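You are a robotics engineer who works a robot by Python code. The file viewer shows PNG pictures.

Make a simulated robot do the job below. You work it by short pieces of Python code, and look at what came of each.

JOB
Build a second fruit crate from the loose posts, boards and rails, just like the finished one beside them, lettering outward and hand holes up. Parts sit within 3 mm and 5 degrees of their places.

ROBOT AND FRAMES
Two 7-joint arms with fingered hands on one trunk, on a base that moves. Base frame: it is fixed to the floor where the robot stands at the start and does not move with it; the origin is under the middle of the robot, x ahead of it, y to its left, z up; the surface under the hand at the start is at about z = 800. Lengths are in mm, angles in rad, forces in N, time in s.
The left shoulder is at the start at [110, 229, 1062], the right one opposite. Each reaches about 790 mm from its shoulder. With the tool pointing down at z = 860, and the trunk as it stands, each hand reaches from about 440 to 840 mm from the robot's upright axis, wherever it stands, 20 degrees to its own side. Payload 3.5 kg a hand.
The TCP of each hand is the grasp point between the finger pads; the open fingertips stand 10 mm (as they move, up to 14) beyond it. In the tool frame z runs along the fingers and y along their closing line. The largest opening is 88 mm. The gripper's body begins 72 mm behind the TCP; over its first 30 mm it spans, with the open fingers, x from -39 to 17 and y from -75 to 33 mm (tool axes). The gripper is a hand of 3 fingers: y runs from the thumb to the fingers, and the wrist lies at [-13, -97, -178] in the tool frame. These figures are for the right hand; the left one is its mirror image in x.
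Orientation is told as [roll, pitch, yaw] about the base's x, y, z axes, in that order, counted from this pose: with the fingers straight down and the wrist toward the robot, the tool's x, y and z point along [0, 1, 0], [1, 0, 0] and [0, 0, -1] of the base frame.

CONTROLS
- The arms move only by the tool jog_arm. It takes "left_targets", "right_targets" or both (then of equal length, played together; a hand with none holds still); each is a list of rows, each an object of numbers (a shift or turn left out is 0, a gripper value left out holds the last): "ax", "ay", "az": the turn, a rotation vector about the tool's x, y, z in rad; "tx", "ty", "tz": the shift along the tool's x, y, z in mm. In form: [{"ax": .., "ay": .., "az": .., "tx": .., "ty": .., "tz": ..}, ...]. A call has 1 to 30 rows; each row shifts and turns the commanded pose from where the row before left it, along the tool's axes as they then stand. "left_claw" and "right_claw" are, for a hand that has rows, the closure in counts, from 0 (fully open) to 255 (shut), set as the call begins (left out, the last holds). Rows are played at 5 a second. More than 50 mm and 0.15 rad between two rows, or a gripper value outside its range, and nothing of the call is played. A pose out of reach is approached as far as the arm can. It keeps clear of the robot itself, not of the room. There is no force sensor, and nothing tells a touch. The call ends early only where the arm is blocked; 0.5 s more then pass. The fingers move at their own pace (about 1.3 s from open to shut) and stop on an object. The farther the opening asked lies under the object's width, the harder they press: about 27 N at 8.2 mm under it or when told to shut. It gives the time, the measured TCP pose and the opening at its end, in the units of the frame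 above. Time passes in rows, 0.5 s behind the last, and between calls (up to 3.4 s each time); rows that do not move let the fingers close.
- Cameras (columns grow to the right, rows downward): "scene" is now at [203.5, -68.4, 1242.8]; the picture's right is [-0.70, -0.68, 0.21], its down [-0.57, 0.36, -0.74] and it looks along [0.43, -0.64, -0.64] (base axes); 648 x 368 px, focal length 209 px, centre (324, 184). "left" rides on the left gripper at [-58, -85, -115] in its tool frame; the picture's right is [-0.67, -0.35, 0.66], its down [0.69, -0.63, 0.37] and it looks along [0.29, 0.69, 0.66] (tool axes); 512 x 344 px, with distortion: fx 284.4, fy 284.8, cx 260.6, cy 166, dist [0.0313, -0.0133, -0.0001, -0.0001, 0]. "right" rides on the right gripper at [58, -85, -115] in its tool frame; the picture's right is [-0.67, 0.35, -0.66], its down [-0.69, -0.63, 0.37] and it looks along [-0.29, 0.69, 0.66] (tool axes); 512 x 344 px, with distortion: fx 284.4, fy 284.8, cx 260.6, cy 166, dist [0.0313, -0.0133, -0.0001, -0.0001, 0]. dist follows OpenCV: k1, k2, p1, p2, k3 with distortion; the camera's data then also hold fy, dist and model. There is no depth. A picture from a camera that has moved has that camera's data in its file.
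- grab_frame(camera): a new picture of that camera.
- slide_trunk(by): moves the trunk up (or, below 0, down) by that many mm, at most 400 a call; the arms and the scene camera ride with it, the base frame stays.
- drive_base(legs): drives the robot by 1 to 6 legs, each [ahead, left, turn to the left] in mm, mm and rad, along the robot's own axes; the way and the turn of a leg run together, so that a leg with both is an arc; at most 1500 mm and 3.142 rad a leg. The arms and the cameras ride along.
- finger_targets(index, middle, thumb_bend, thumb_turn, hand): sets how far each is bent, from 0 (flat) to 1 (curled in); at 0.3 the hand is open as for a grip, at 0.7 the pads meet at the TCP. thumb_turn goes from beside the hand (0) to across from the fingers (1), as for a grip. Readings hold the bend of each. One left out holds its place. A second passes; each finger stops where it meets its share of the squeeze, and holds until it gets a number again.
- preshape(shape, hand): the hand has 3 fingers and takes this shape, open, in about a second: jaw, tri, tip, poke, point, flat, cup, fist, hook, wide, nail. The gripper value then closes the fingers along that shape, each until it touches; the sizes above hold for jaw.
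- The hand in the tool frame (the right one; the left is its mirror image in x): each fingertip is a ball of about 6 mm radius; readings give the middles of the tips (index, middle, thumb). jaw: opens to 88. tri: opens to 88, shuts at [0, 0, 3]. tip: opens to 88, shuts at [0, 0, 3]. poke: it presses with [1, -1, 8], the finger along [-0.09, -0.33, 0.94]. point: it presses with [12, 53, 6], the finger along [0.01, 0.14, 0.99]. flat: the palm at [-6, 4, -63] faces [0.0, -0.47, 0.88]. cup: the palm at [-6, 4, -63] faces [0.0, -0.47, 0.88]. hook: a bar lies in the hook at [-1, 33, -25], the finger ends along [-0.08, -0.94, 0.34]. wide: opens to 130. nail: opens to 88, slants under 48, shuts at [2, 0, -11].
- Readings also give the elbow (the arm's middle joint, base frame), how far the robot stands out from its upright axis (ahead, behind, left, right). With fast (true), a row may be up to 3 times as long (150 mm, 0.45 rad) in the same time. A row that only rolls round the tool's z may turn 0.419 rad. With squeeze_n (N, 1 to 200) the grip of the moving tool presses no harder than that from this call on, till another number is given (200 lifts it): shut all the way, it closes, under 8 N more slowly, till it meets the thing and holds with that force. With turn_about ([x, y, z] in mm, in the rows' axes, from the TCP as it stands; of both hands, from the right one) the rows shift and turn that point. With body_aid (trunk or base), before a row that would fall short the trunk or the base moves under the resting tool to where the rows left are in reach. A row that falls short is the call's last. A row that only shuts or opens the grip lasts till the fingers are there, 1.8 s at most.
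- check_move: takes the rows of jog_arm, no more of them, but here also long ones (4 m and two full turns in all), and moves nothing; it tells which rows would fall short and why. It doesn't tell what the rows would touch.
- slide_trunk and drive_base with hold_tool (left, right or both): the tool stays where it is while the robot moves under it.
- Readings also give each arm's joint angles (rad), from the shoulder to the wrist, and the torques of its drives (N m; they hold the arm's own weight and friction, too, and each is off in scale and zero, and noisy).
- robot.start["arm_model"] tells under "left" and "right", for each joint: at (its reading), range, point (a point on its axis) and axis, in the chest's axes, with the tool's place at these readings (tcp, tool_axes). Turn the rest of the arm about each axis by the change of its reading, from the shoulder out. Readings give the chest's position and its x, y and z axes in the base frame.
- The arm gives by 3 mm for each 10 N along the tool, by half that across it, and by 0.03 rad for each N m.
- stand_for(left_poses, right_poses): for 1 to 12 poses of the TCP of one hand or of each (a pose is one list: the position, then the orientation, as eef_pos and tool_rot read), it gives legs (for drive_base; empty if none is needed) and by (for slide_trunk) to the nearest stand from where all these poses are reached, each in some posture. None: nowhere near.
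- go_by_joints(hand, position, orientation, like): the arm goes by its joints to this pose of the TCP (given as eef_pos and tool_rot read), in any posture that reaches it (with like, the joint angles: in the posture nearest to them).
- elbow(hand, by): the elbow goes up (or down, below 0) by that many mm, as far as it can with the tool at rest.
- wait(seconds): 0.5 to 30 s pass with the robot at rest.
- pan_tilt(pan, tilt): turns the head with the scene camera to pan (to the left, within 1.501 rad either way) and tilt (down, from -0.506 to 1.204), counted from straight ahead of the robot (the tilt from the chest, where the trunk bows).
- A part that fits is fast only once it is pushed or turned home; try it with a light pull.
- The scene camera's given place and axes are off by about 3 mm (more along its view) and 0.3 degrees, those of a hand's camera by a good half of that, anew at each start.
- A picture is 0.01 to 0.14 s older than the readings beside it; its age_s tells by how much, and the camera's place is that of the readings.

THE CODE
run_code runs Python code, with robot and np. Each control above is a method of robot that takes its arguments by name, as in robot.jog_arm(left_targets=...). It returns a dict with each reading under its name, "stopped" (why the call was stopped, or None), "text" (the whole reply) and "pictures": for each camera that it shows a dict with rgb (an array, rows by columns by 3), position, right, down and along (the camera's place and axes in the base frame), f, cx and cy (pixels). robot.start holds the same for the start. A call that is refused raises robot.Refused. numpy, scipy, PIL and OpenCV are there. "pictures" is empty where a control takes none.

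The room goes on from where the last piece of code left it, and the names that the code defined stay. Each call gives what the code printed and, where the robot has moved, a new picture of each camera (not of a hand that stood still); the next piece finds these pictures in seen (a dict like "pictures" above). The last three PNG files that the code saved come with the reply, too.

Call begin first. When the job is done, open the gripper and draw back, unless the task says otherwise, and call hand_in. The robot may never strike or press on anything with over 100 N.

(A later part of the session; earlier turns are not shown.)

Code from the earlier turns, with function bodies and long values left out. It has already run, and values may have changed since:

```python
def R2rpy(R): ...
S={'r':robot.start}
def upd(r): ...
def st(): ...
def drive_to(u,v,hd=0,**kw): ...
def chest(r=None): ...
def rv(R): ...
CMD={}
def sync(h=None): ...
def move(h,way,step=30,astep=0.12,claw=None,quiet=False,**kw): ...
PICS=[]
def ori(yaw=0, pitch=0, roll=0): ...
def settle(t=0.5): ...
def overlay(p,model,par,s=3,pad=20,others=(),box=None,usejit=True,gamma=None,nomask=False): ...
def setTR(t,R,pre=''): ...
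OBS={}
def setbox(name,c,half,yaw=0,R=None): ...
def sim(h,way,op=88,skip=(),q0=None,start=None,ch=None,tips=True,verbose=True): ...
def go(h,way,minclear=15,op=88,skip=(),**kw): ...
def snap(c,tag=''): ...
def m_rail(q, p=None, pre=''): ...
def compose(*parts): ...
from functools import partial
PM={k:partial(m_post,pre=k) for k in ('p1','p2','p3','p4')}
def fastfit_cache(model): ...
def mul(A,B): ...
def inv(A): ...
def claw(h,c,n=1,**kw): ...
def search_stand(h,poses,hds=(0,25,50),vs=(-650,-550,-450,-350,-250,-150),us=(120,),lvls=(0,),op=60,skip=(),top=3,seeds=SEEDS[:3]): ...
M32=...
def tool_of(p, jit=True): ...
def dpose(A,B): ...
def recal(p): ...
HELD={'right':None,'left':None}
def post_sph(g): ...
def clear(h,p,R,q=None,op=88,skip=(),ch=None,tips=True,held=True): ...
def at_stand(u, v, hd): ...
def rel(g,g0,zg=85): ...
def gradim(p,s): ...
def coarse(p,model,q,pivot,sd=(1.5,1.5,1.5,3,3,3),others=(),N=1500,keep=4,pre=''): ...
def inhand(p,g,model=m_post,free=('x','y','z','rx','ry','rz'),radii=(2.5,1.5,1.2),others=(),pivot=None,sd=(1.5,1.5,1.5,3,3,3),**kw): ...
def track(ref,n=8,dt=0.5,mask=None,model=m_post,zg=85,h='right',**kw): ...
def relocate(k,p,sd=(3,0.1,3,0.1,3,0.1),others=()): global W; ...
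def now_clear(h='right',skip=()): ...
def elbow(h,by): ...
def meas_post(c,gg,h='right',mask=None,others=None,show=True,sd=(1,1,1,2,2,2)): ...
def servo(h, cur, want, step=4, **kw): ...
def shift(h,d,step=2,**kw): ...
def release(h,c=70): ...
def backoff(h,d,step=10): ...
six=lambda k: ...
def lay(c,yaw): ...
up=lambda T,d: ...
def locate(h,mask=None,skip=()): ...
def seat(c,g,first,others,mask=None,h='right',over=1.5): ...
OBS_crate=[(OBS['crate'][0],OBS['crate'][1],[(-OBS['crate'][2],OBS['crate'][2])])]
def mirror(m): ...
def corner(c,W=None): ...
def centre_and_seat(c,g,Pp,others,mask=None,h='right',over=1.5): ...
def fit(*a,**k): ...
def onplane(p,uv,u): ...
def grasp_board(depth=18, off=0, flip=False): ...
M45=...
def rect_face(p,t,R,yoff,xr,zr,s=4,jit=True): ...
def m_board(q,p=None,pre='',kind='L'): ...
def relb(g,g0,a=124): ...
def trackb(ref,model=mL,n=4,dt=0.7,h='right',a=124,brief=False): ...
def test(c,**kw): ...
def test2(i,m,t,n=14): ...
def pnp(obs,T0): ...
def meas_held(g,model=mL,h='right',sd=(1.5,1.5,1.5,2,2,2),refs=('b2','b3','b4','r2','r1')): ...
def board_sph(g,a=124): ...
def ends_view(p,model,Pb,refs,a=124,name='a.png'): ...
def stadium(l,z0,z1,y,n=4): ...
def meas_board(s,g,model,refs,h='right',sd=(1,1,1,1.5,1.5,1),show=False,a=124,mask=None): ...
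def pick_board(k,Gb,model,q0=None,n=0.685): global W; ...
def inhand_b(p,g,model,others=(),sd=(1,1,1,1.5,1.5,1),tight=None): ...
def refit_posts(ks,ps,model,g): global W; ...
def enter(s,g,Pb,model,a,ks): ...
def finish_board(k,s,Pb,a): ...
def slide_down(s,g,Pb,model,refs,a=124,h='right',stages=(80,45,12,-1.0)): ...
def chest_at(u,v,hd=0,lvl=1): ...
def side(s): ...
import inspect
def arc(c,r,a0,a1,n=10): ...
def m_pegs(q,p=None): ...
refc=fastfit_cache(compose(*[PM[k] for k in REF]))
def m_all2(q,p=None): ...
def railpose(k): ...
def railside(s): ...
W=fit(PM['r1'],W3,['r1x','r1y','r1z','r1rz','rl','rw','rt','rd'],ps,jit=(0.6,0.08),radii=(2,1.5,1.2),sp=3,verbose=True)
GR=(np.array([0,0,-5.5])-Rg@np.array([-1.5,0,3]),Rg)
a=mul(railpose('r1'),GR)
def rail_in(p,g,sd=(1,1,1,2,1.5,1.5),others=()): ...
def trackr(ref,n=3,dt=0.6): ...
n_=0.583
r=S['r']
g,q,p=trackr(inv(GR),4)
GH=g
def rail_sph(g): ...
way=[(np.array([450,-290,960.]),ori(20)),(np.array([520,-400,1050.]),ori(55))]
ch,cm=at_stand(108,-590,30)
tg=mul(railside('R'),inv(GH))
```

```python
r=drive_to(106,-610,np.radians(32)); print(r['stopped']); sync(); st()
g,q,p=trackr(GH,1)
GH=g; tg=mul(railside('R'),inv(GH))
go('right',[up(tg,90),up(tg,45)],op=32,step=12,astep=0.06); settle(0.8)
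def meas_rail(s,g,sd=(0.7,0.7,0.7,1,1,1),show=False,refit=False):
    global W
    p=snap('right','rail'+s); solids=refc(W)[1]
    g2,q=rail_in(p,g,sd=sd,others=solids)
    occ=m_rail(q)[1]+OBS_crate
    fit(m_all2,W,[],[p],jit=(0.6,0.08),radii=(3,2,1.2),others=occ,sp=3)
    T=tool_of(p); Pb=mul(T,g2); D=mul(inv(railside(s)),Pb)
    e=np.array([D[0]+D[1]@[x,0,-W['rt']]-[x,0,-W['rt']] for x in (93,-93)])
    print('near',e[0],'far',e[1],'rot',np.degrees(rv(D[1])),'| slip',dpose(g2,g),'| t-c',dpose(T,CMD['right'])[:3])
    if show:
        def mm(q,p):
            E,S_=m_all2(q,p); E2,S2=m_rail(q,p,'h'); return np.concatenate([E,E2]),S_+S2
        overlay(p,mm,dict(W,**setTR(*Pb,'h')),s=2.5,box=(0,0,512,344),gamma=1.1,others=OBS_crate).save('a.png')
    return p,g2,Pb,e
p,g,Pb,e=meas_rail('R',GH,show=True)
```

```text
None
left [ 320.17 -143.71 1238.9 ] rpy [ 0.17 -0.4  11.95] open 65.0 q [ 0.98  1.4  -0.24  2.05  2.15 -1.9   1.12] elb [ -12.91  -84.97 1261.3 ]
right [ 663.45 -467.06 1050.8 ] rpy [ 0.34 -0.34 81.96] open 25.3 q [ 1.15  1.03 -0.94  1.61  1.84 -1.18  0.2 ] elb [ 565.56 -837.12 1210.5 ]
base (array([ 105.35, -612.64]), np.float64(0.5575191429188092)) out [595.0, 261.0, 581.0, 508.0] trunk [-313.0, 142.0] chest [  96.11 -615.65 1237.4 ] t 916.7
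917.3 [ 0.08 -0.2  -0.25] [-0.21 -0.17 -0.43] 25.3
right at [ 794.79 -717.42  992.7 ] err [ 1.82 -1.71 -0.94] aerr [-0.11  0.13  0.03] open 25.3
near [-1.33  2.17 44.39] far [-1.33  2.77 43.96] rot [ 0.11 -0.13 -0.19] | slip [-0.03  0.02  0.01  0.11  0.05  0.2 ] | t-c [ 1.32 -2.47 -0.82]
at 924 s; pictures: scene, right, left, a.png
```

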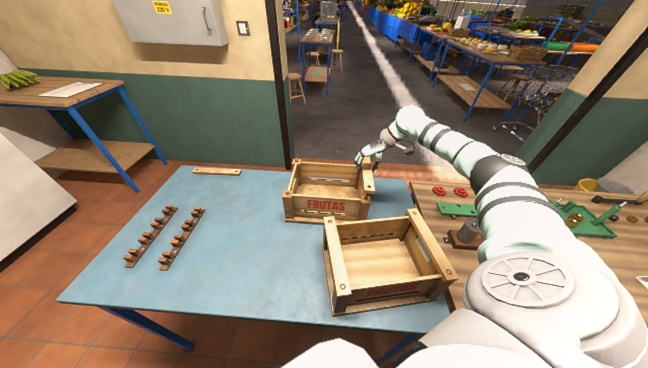

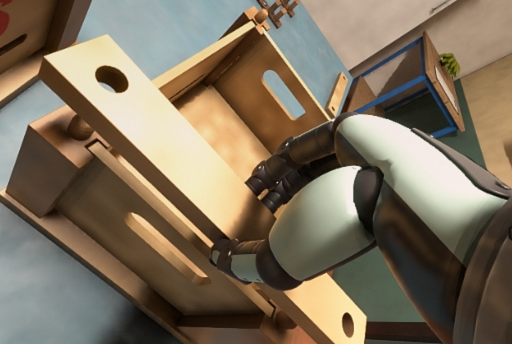

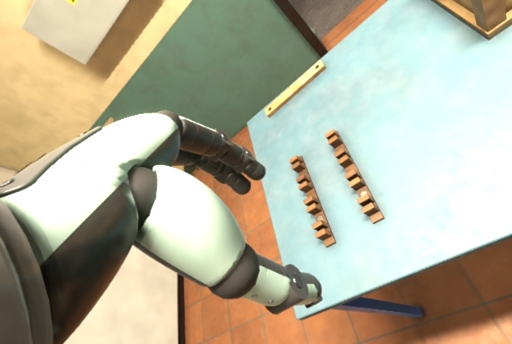

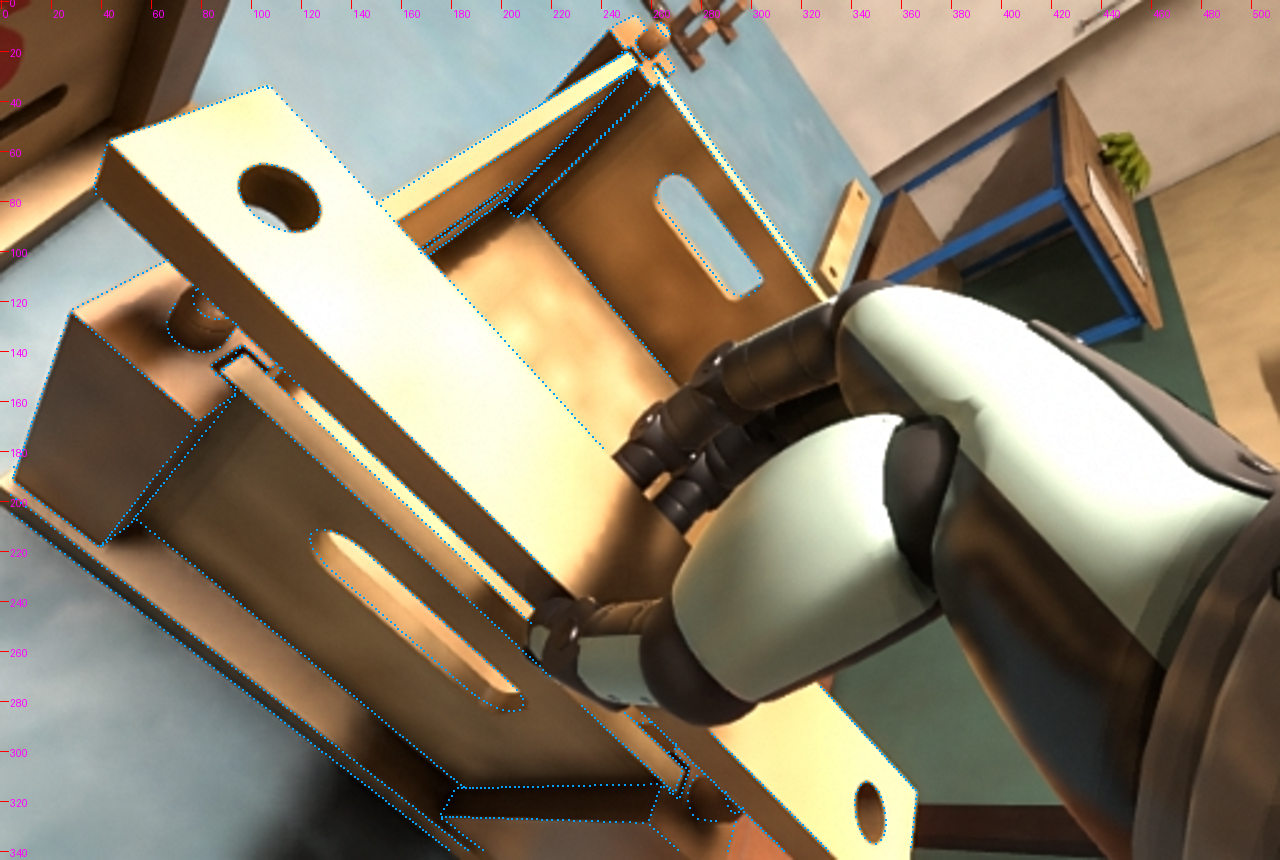

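```python
def enter_rail(s,g,Pb):
    Sd=railside(s)
    servo('right',Pb,up(Sd,24),step=3,quiet=True); settle(0.8)
    p,g,Pb,e=meas_rail(s,g)
    for i in range(5):
        servo('right',Pb,up(Sd,16.5),step=2,quiet=True); settle(0.8)
        p,g,Pb,e=meas_rail(s,g,sd=(0.4,0.4,0.4,0.5,0.5,0.5))
        if np.abs(e[:,:2]).max()<0.8 and abs(e[0,2]-e[1,2])<1.3: break
    else:
        print('not centred'); return p,g,Pb,e
    m=e.mean(0); shift('right',Sd[1]@np.array([-0.6*m[0],-0.6*m[1],0])+[0,0,8-m[2]],step=1.2,quiet=True); settle(0.7)
    return meas_rail(s,g,show=True)
p,g,Pb,e=enter_rail('R',g,Pb)
```

```text
near [ 0.57 -1.35 24.93] far [ 0.57 -0.94 24.13] rot [ 0.57 -0.25 -0.13] | slip [-0.17 -0.17 -0.14  0.48  0.13 -0.08] | t-c [ 0.64 -1.02 -0.43]
near [ 0.6  -0.1  16.22] far [ 0.6   0.55 16.91] rot [-0.05  0.21 -0.2 ] | slip [ 0.08  0.07  0.07 -0.08 -0.05  0.05] | t-c [ 0.09 -1.32 -0.31]
near [-0.26 -0.18  7.25] far [-0.26  0.38  7.78] rot [ 0.02  0.16 -0.17] | slip [-0.08 -0.06 -0.06  0.07  0.06 -0.04] | t-c [ 0.52 -1.27 -0.86]
at 932 s; pictures: scene, right, a.png
```

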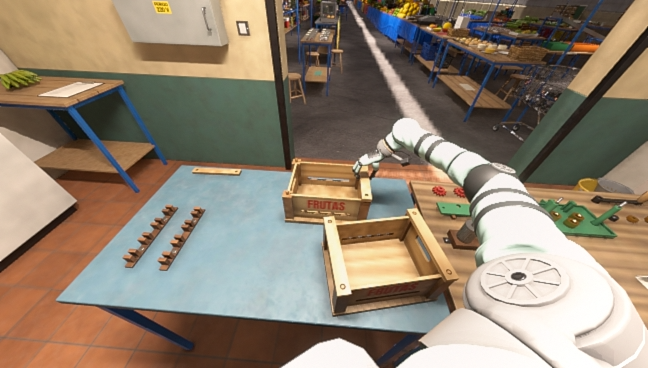

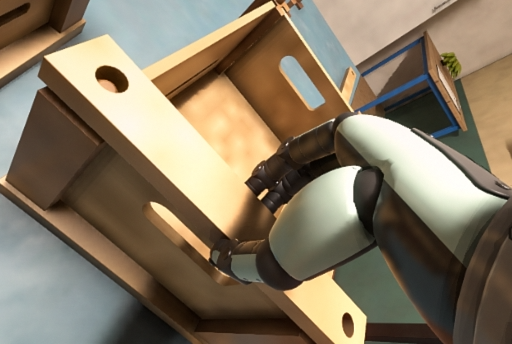

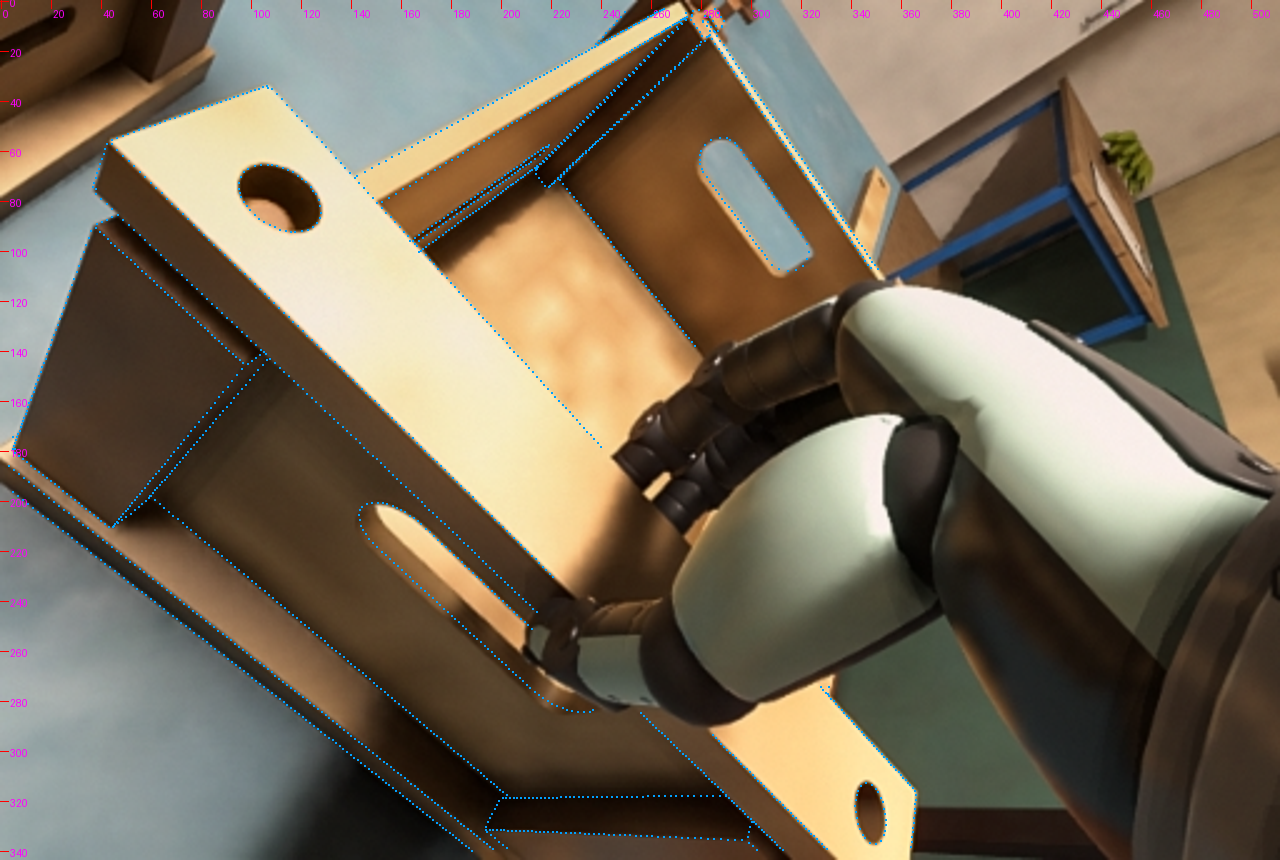

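```python
shift('right',(0,0,-4.5),step=1.2,quiet=True); settle(0.6)
p,g,Pb,e=meas_rail('R',g)
shift('right',(0,0,-e[:,2].mean()-1.5),step=1.0,quiet=True); settle(0.6)
p,g,Pb,e=meas_rail('R',g,show=True)
```

```text
near [-0.23 -0.52  2.8 ] far [-0.23  0.02  3.37] rot [-0.11  0.18 -0.17] | slip [ 0.11  0.09  0.12 -0.14 -0.02  0.01] | t-c [ 0.6  -1.03 -0.66]
near [ 0.04 -0.6   0.08] far [0.05 0.08 0.43] rot [ 0.07  0.11 -0.21] | slip [ 0.07 -0.11 -0.35  0.18  0.07  0.04] | t-c [ 0.42 -0.87  0.75]
at 935 s; pictures: scene, right, a.png
```

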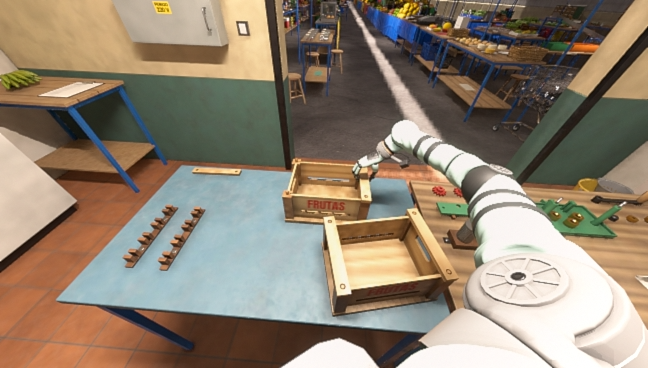

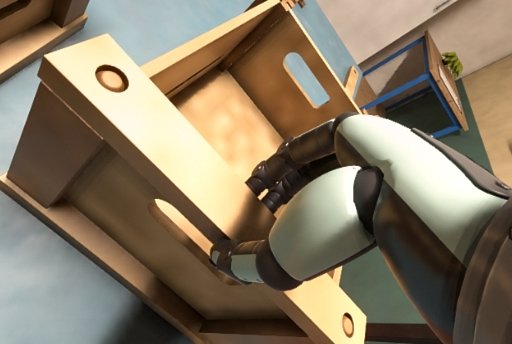

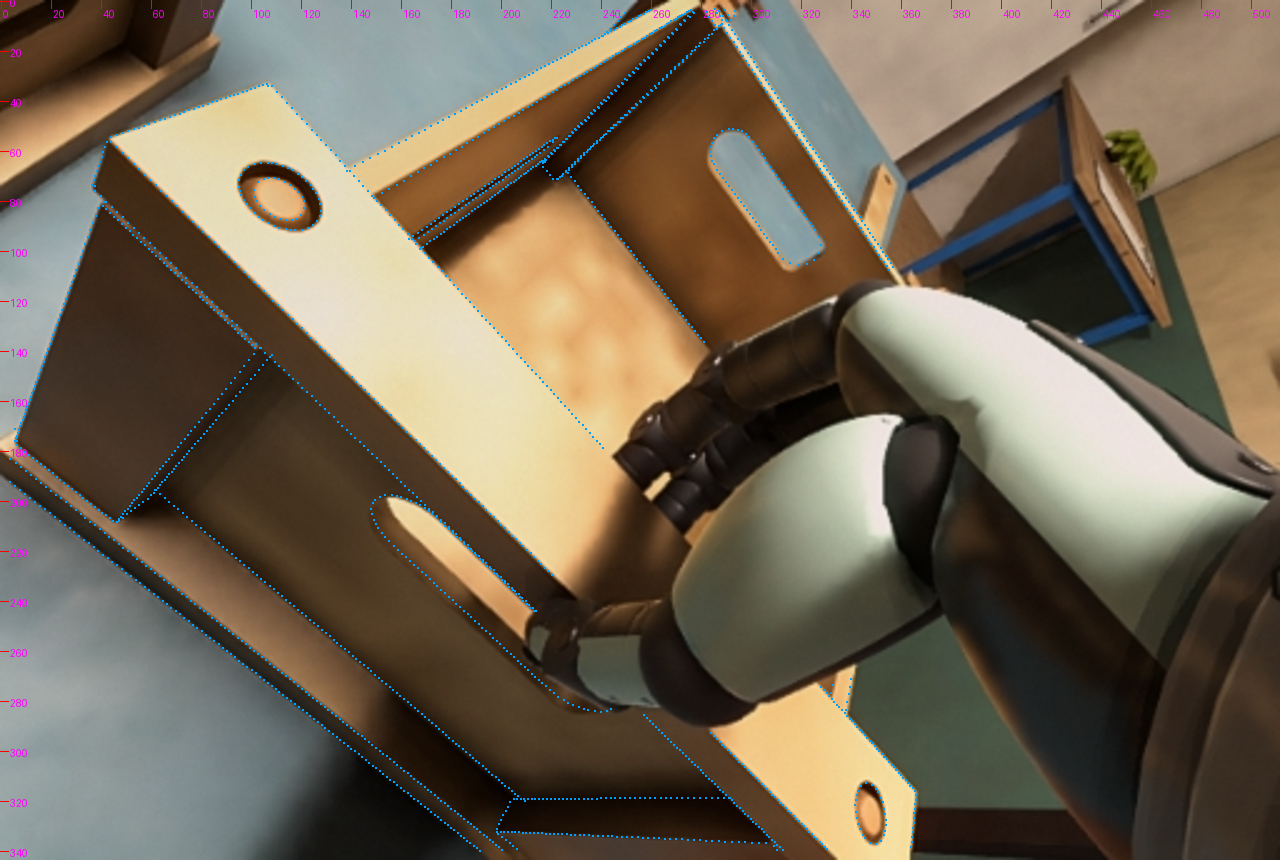

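```python
claw('right',115,n=3); HELD['right']=None
Sd=railside('R')
PM['r1']=partial(m_rail,pre='r1')
W.update(setTR(*Sd,'r1')); setbox('r1',Sd[0]-[0,0,6.6],(111,16,6.6),R=Sd[1])
go('right',up(CMD['right'],70),op=48,skip=('r1','b4'),step=10)
p=snap('right','r1done'); p['mask']=M45
print(PM['r1'](W)[1][0][:2])
```

```text
right at [ 792.86 -714.63 1017.1 ] err [ 0.38 -0.23 -0.69] aerr [ 0.2   0.09 -0.34] open 46.9
(array([ 794.34, -715.9 ,  951.56]), array([[-1., -0.,  0.],
       [ 0., -1.,  0.],
       [ 0.,  0.,  1.]]))
at 939 s; pictures: scene, right
```

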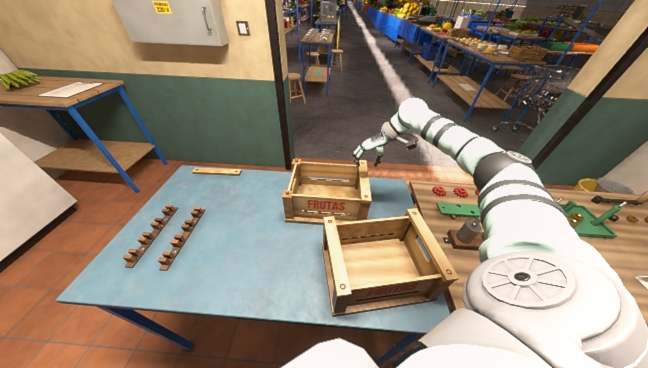

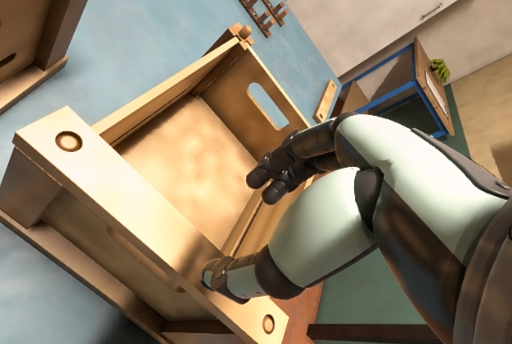

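```python
a=mul(railpose('r2'),GR); print(a[0],np.degrees(R2rpy(a[1])))
o2=search_stand('right',[up(a,90),a],hds=(40,50,60),vs=(-260,-220,-180,-140),us=(106,),lvls=(0,1),op=50,skip=('r2','table'),top=12)
print(OBS['rack'])
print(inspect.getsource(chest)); print(S['r']['text'])
```

```text
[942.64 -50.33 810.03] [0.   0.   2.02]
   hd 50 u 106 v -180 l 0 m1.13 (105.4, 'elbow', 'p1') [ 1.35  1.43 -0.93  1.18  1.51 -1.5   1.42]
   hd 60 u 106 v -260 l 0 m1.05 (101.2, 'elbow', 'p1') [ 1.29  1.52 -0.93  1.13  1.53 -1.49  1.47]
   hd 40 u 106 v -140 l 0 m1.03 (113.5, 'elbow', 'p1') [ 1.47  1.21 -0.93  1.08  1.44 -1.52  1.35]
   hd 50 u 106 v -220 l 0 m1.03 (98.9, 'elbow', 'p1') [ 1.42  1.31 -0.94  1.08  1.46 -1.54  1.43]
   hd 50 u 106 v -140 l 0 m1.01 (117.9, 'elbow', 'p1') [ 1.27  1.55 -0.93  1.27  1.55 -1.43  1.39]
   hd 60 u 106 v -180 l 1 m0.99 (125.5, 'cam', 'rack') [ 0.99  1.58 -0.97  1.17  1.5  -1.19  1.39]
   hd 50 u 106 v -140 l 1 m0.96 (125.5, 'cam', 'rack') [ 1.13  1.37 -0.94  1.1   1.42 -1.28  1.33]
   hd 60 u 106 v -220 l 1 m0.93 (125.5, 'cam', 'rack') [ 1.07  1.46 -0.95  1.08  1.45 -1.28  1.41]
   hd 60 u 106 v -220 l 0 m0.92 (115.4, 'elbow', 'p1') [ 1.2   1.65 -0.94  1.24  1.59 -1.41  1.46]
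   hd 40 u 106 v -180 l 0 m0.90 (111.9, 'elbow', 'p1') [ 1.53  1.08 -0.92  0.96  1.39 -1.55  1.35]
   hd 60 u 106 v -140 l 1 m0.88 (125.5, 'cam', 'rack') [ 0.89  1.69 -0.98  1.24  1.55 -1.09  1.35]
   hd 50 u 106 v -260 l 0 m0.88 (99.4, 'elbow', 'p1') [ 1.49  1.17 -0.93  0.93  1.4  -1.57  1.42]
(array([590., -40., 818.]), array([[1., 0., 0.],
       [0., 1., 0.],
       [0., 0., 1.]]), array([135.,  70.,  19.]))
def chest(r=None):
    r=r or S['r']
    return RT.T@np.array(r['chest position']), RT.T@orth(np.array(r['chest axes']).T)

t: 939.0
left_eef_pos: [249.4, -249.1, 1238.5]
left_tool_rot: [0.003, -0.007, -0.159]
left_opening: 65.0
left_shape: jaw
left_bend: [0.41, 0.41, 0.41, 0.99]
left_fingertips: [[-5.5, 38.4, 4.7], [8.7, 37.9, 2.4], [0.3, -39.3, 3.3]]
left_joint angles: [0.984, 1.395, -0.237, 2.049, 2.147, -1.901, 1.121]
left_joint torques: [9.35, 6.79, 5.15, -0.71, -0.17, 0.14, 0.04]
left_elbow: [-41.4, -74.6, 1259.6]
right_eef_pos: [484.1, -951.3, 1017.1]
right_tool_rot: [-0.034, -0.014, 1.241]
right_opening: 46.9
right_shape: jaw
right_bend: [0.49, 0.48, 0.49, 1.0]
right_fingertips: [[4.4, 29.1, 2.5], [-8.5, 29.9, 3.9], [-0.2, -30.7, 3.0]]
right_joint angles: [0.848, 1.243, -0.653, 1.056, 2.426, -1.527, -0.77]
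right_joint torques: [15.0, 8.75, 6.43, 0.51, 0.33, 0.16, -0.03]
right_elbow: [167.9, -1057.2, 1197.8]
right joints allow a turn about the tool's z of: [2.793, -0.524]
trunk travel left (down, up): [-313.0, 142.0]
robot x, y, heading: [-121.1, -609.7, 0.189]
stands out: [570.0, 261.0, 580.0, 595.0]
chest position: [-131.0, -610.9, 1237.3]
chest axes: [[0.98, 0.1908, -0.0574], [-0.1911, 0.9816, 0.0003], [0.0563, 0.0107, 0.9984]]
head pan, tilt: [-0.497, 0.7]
at 939 s; pictures: none, as the robot has not moved
```

```python
go('right',[((740,-660,1070),ori(70)),((680,-640,1120),ori(25))],op=48,minclear=20)
r=drive_to(104,-210,np.radians(58)); print(r['stopped']); sync()
r=upd(robot.slide_trunk(by=-130)); print(r['stopped']); sync(); st()
a=mul(railpose('r2'),GR)
sim('right',[up(a,140),up(a,25),a],op=46,skip=('r2','table'))
```

```text
right at [ 679.44 -640.45 1119.3 ] err [-0.56 -0.45 -0.7 ] aerr [ 0.13 -0.   -0.33] open 46.9
None
None
left [  92.63  301.42 1110.1 ] rpy [-0.17 -0.63 38.02] open 65.0 q [ 1.15  1.8  -0.39  2.18  2.22 -1.5   0.97] elb [-258.53  188.79 1198.  ]
right [634.57  13.61 991.1 ] rpy [ 0.    0.06 50.51] open 46.9 q [ 1.02  1.74 -0.68  2.25  1.65 -1.42  1.49] elb [ 631.09 -353.2  1171.2 ]
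base (array([ 101.36, -209.92]), np.float64(1.0115191429188093)) out [526.0, 265.0, 591.0, 596.0] trunk [-184.0, 270.0] chest [ 119.82 -187.41 1107.  ] t 948.1
sim clear (125.5, 'cam', 'rack', array([943., -50., 810.])) margin 0.34 err 0.000 q [ 0.95  1.25 -0.86  0.94  1.25 -1.15  1.39]
at 948 s; pictures: scene, right, left
```

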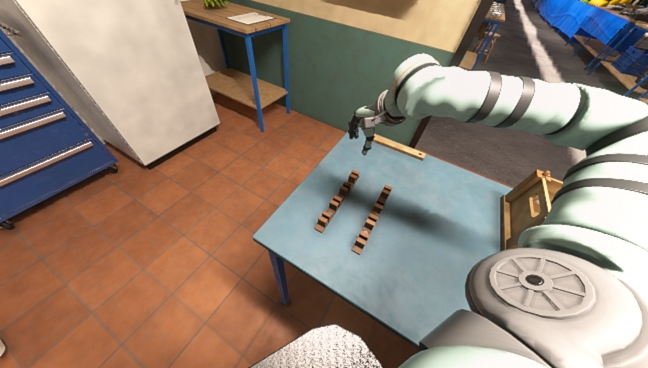

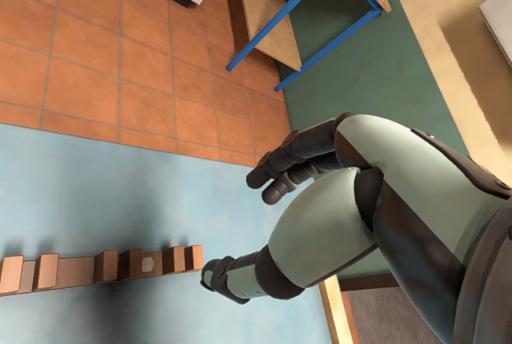

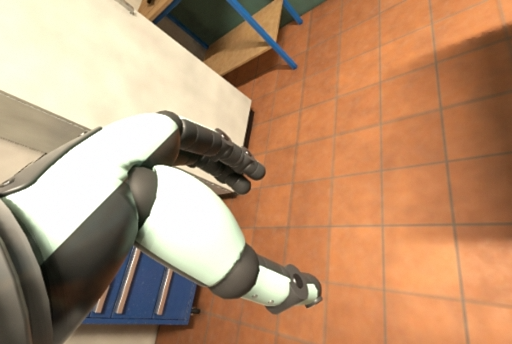

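```python
claw('right',125,n=2)
n0=len(PICS)
go('right',[(a[0]+[-10,-40,140],a[1])],op=46); settle(0.7); snap('right','r2')
go('right',[(a[0]+[0,-25,70],a[1])],op=46); settle(0.7); snap('right','r2')
go('right',[up(a,30)],op=46,skip=('r2',),step=12,minclear=10); settle(0.7); snap('right','r2')
ps=PICS[n0:]
for p_ in ps: p_['mask']=M45
W=fit(PM['r2'],W,['r2x','r2y','r2z','r2rz'],ps,jit=(0.6,0.08),radii=(4,3,2,1.5,1.2),sp=3,verbose=True)
p=ps[-1]; a=mul(railpose('r2'),GR); print(a[0],dpose(tool_of(p),up(a,30)))
overlay(p,PM['r2'],W,s=2.5,box=(0,0,512,344)).save('a.png')
```

```text
right at [935.37 -88.58 948.9 ] err [ 2.73  1.75 -1.13] aerr [ 0.07 -0.23  0.19] open 43.8
right at [943.76 -73.04 878.8 ] err [ 1.12  2.29 -1.23] aerr [ 0.12 -0.22  0.19] open 43.8
right at [945.52 -48.05 839.1 ] err [ 2.88  2.28 -0.93] aerr [ 0.07 -0.23  0.19] open 43.8
n 947 med|r| 0.05 inl 1.00 r2x=943.71(0.38) r2y=-52.01(0.40) r2z=813.68(0.38) r2rz=0.47(0.05)
[943.66 -50.51 811.18] [ 1.75  2.92 -1.94  0.07 -0.23  0.21]
at 957 s; pictures: scene, right, a.png
```

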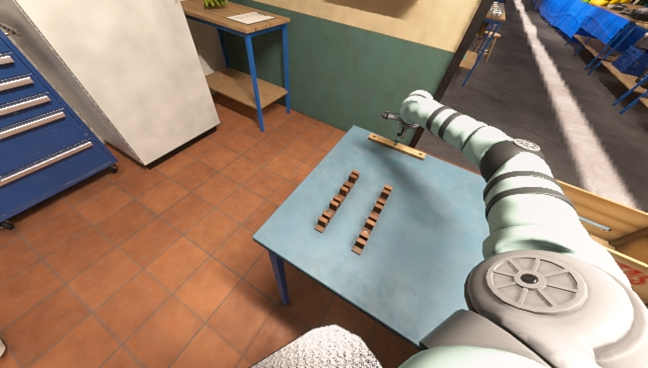

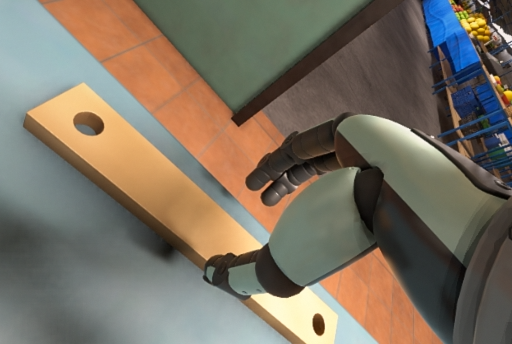

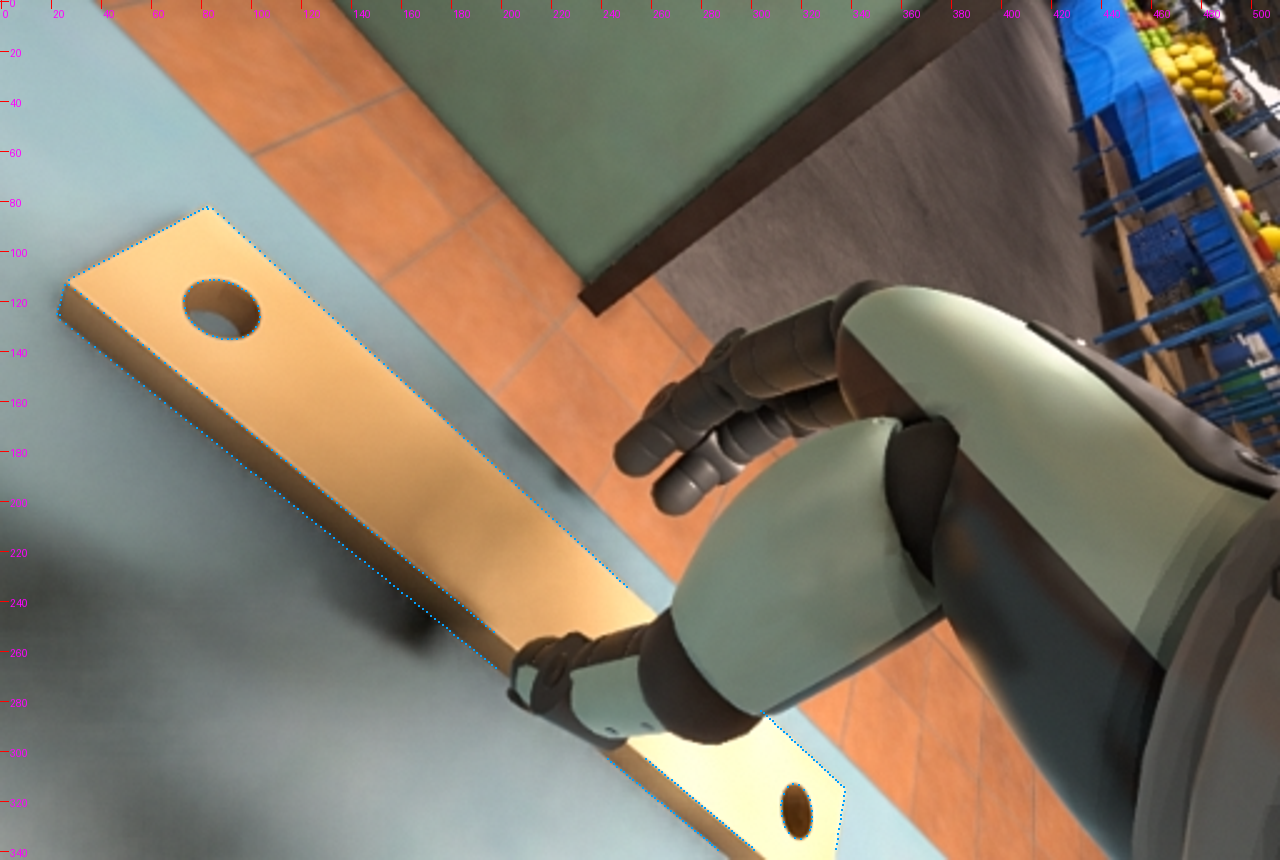

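```python
recal(p)
move('right',[up(a,14),up(a,2.5)],step=4,quiet=True); settle(0.7)
p=snap('right','r2'); p['mask']=M45
fit(PM['r2'],W,[],[p],jit=(0.7,0.1),radii=(3,2,1.2),verbose=True); print('tool-target',dpose(tool_of(p),a)); recal(p)
move('right',[up(a,-0.2)],step=1.5,quiet=True); settle(0.7)
p=snap('right','r2'); p['mask']=M45
fit(PM['r2'],W,[],[p],jit=(0.7,0.1),radii=(3,2,1.2),verbose=True); print('tool-target',dpose(tool_of(p),a))
print(S['r']['right_fingertips'],S['r']['right_bend'])
```

```text
n 260 med|r| 0.05 inl 0.99 
tool-target [-1.17  0.21  2.65  0.09 -0.24  0.2 ]
n 259 med|r| 0.06 inl 0.99 
tool-target [ 0.54  0.44 -0.62 -0.2   0.35 -0.25]
[[4.6, 28.0, 3.1], [-8.3, 28.0, 3.5], [0.2, -29.1, 2.7]] [0.5, 0.5, 0.5, 1.0]
at 961 s; pictures: scene, right
```

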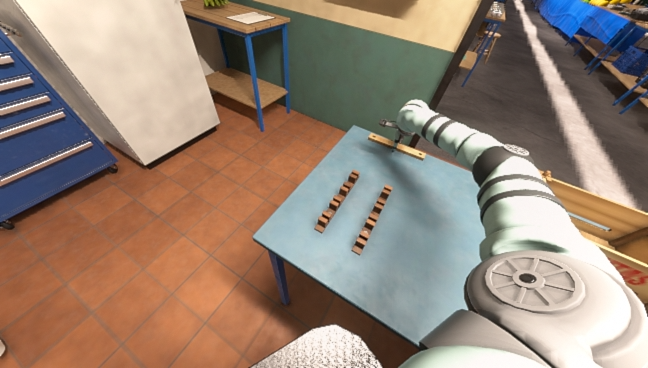

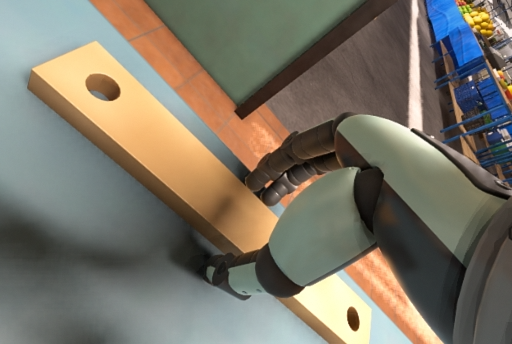

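```python
r=upd(robot.finger_targets(index=n_,middle=n_,thumb_bend=n_,hand='right')); settle(0.8); r=S['r']
print(r['right_opening'],r['right_fingertips'],r['right_bend'])
g,q,p=trackr(inv(GR),1)
shift('right',(-2,0,8),step=2)
g,q,p=trackr(inv(GR),4)
```

```text
25.1 [[4.5, 19.0, 3.1], [-9.4, 19.3, 3.9], [1.4, -20.6, 2.6]] [0.57, 0.58, 0.59, 1.0]
964.1 [-0.43  0.86  0.08] [-0.38 -0.14 -0.57] 25.1
right at [940.94 -51.2  817.5 ] err [-0.72 -0.68 -1.48] aerr [-0.24  0.39 -0.34] open 25.8
966.0 [-0.01  0.81 -0.37] [-0.27  1.94 -2.  ] 25.8
966.6 [-0.07  0.82 -0.35] [-0.2   1.88 -1.97] 25.8
967.2 [-0.04  0.82 -0.36] [-0.23  1.91 -1.99] 25.8
967.8 [ 0.03  0.82 -0.35] [-0.38  1.97 -2.02] 25.8
at 968 s; pictures: scene, right
```

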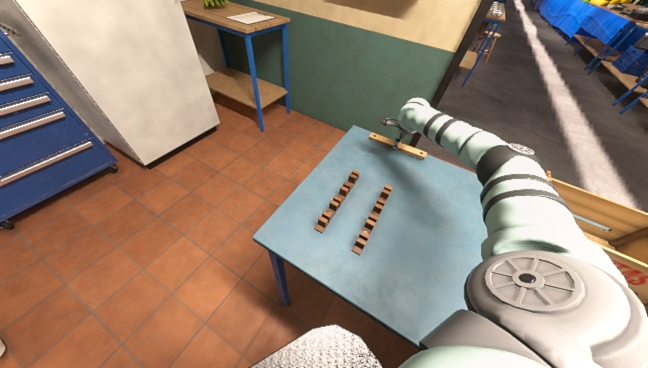

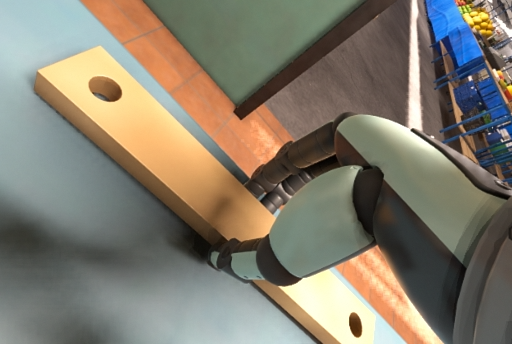

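```python
shift('right',(-15,0,18),step=3)
g,q,p=trackr(inv(GR),3)
```

```text
right at [927.18 -51.34 836.6 ] err [ 0.52 -0.82 -0.38] aerr [-0.29  0.22 -0.28] open 25.8
970.3 [-0.21  0.92 -0.25] [-0.12  1.81 -1.94] 25.8
970.9 [-0.16  0.93 -0.23] [-0.24  1.84 -1.96] 25.8
971.5 [-0.21  0.91 -0.25] [-0.12  1.8  -1.94] 25.8
at 972 s; pictures: scene, right
```

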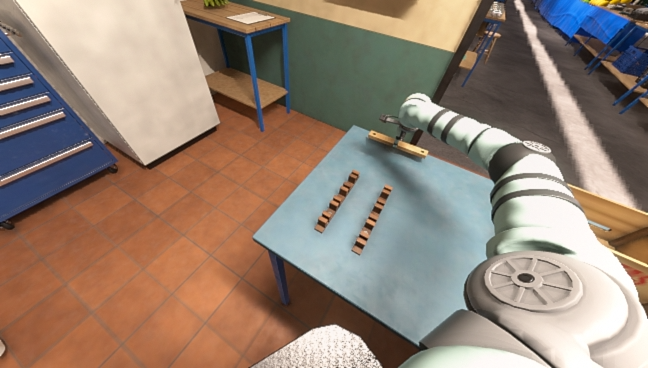

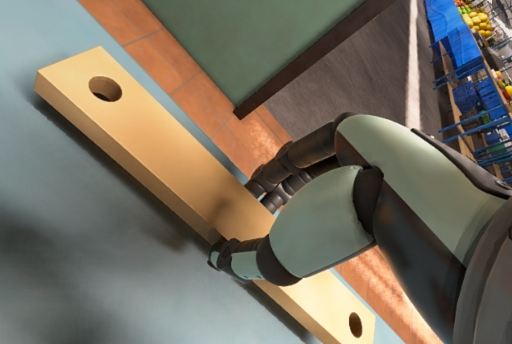

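```python
GH=g; HELD['right']=rail_sph(GH); OBS.pop('r2',None)
way=[(np.array([880,-50,900.]),ori(15)),(np.array([780,-40,940.]),ori(50)),(np.array([700,-20,950.]),ori(85))]
sim('right',way,op=32)
go('right',way,op=32,step=18,astep=0.07)
r=upd(robot.slide_trunk(by=130)); print(r['stopped']); sync(); st()
g,q,p=trackr(GH,1); GH=g
tg=mul(railside('L'),inv(GH))
for stand in ((106,-580,42),(106,-540,40),(106,-500,35)):
    ch,cm=at_stand(*stand); print(stand,cm['right'][0])
    sim('right',[up(tg,90),up(tg,30),tg],op=32,start=cm['right'],ch=ch,skip=('held','b3'))
```

```text
sim clear (37.6, 'held', 'table', array([915., -50., 853.])) margin 0.61 err 0.000 q [ 0.68  1.88 -0.63  1.9   2.15 -0.81  0.01]
right at [699.84 -20.25 950.3 ] err [-0.16 -0.25  0.3 ] aerr [-0.06  0.58 -0.23] open 25.8
None
left [  94.57  304.19 1237.6 ] rpy [ 0.17 -0.63 38.02] open 65.0 q [ 1.19  1.6  -0.6   2.07  2.12 -1.57  0.97] elb [-255.68  183.89 1316.3 ]
right [ 700.33  -19.84 1078.  ] rpy [ 0.57  0.11 84.88] open 25.8 q [ 0.64  1.6  -0.56  1.75  2.02 -1.07  0.14] elb [ 619.83 -396.4  1262.5 ]
base (array([ 101.36, -209.92]), np.float64(1.0115191429188093)) out [530.0, 265.0, 580.0, 593.0] trunk [-314.0, 140.0] chest [  99.52 -220.48 1239.7 ] t 978.7
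979.3 [ 0.2  -0.07 -0.03] [-0.07  0.13 -0.48] 25.8
(106, -580, 42) [ 734.14 -561.9  1078.  ]
sim clear (62.5, 'f1', 'p1', array([ 793., -449.,  949.])) margin 0.70 err 0.000 q [ 0.96  0.88 -0.65  0.82  2.08 -1.37 -0.61]
(106, -540, 40) [ 734.39 -543.83 1078.  ]
sim clear (62.5, 'f1', 'p1', array([ 793., -449.,  949.])) margin 0.66 err 0.000 q [ 0.92  0.92 -0.64  0.87  2.12 -1.39 -0.63]
(106, -500, 35) [ 731.67 -558.59 1078.  ]
sim clear (62.5, 'f1', 'p1', array([ 793., -449.,  949.])) margin 0.64 err 0.000 q [ 0.97  0.86 -0.66  0.79  2.14 -1.45 -0.69]
at 979 s; pictures: scene, right, left
```

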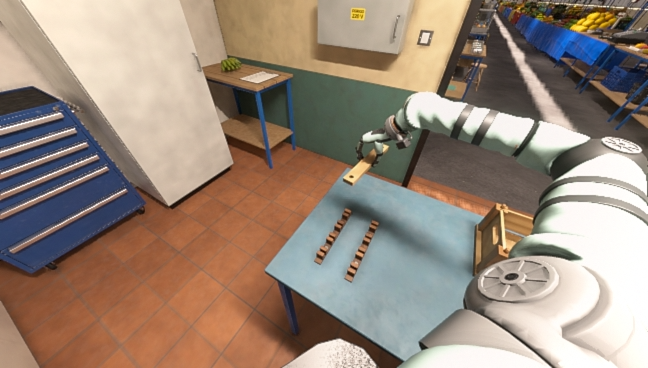

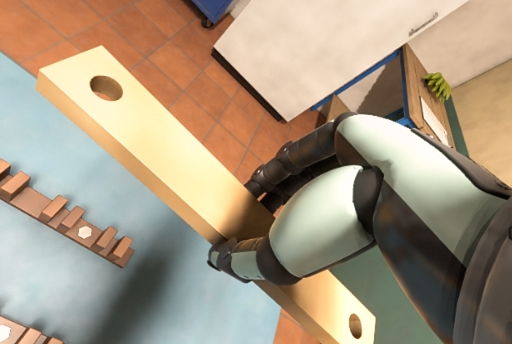

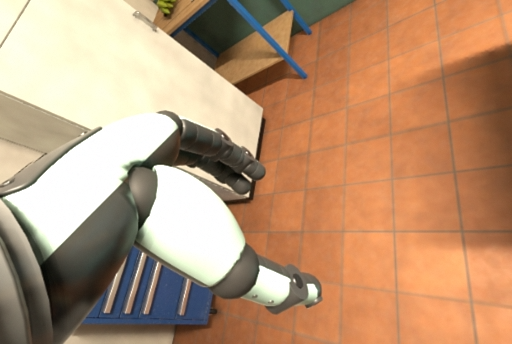

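```python
r=drive_to(105,-550,np.radians(40)); print(r['stopped']); sync(); st()
g,q,p=trackr(GH,1); GH=g; tg=mul(railside('L'),inv(GH))
go('right',[up(tg,90),up(tg,45)],op=32,step=12,astep=0.06); settle(0.8)
REF=['base','p1','p2','p3','p4','b1','b2','b3','b4','r1']
refc=fastfit_cache(compose(*[PM[k] for k in REF]))
def m_all2(q,p=None):
    E,S_=refc(q,p); E2,_=m_pegs(dict(q,pegs=('p1','p3')),p); return np.concatenate([E,E2]),S_
m_all2.perpic=True
p,g,Pb,e=meas_rail('L',GH,show=True)
```

```text
None
left [ 256.87  -62.82 1238.8 ] rpy [ 0.23 -0.46 20.03] open 65.0 q [ 1.2   1.61 -0.6   2.06  2.12 -1.57  0.97] elb [-108.09  -66.66 1314.6 ]
right [ 734.55 -555.46 1079.8 ] rpy [ 0.52  0.06 66.89] open 25.8 q [ 0.64  1.6  -0.56  1.76  2.03 -1.07  0.14] elb [ 539.17 -888.07 1260.6 ]
base (array([ 112.54, -554.93]), np.float64(0.7005191429188092)) out [529.0, 262.0, 580.0, 593.0] trunk [-314.0, 141.0] chest [ 101.32 -560.84 1239.3 ] t 982.7
983.3 [ 0.01 -0.11 -0.08] [ 0.13  0.09 -0.14] 25.8
right at [ 792.32 -449.52  995.1 ] err [-0.77 -0.66  0.62] aerr [-0.09 -0.13 -0.03] open 25.8
near [ 0.54 -1.08 45.92] far [ 0.55 -0.05 45.94] rot [ 0.04  0.01 -0.32] | slip [-0.05 -0.    0.03  0.02  0.05  0.21] | t-c [-0.59  0.58  0.96]
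at 988 s; pictures: scene, right, left, a.png
```

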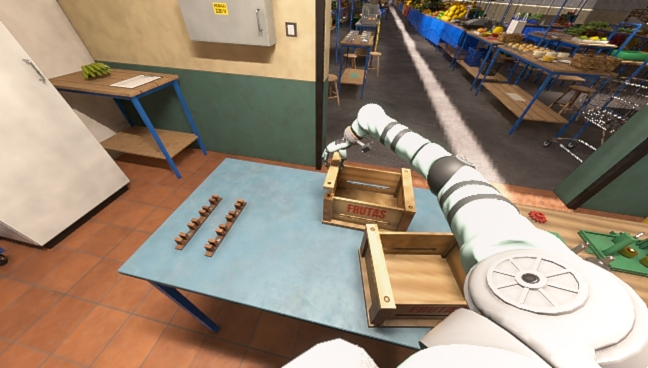

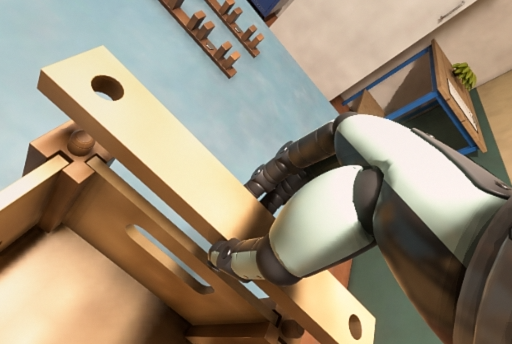

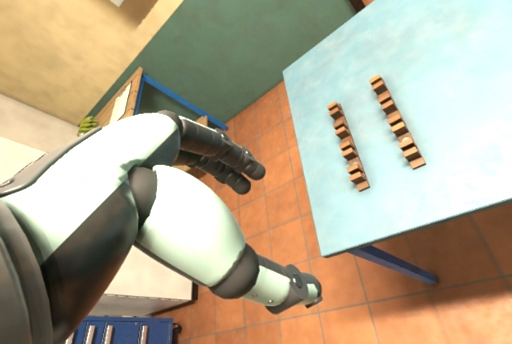

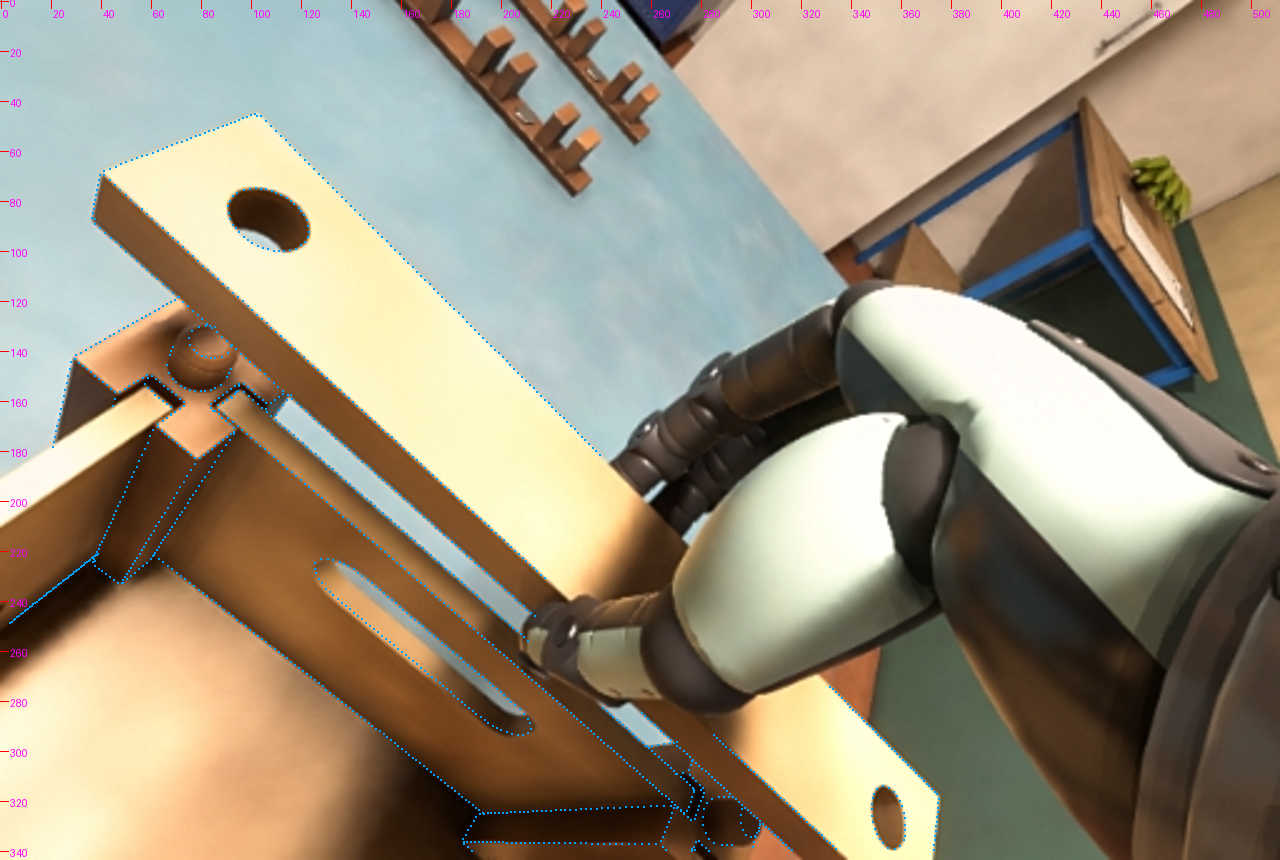

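```python
p,g,Pb,e=enter_rail('L',g,Pb)
```

```text
near [-1.03  0.71 24.99] far [-1.03 -0.03 24.23] rot [ 0.33 -0.23  0.23] | slip [-0.22 -0.17 -0.18  0.33  0.18 -0.08] | t-c [0.25 0.46 1.4 ]
near [ 0.21  0.87 16.31] far [ 0.22 -0.   16.71] rot [-0.24  0.12  0.27] | slip [-0.    0.02  0.02 -0.03  0.    0.  ] | t-c [ 0.   -0.06  1.43]
near [-0.18 -0.29 16.75] far [-0.18  0.54 17.01] rot [-0.33  0.08 -0.26] | slip [ 0.   -0.02 -0.03 -0.14  0.01 -0.  ] | t-c [ 0.17 -0.22  1.77]
near [-0.1   0.71  7.69] far [-0.1   0.96  8.77] rot [-0.29  0.33 -0.07] | slip [ 0.01  0.03  0.02  0.02 -0.23 -0.15] | t-c [ 0.15 -1.04  2.02]
at 997 s; pictures: scene, right, a.png
```

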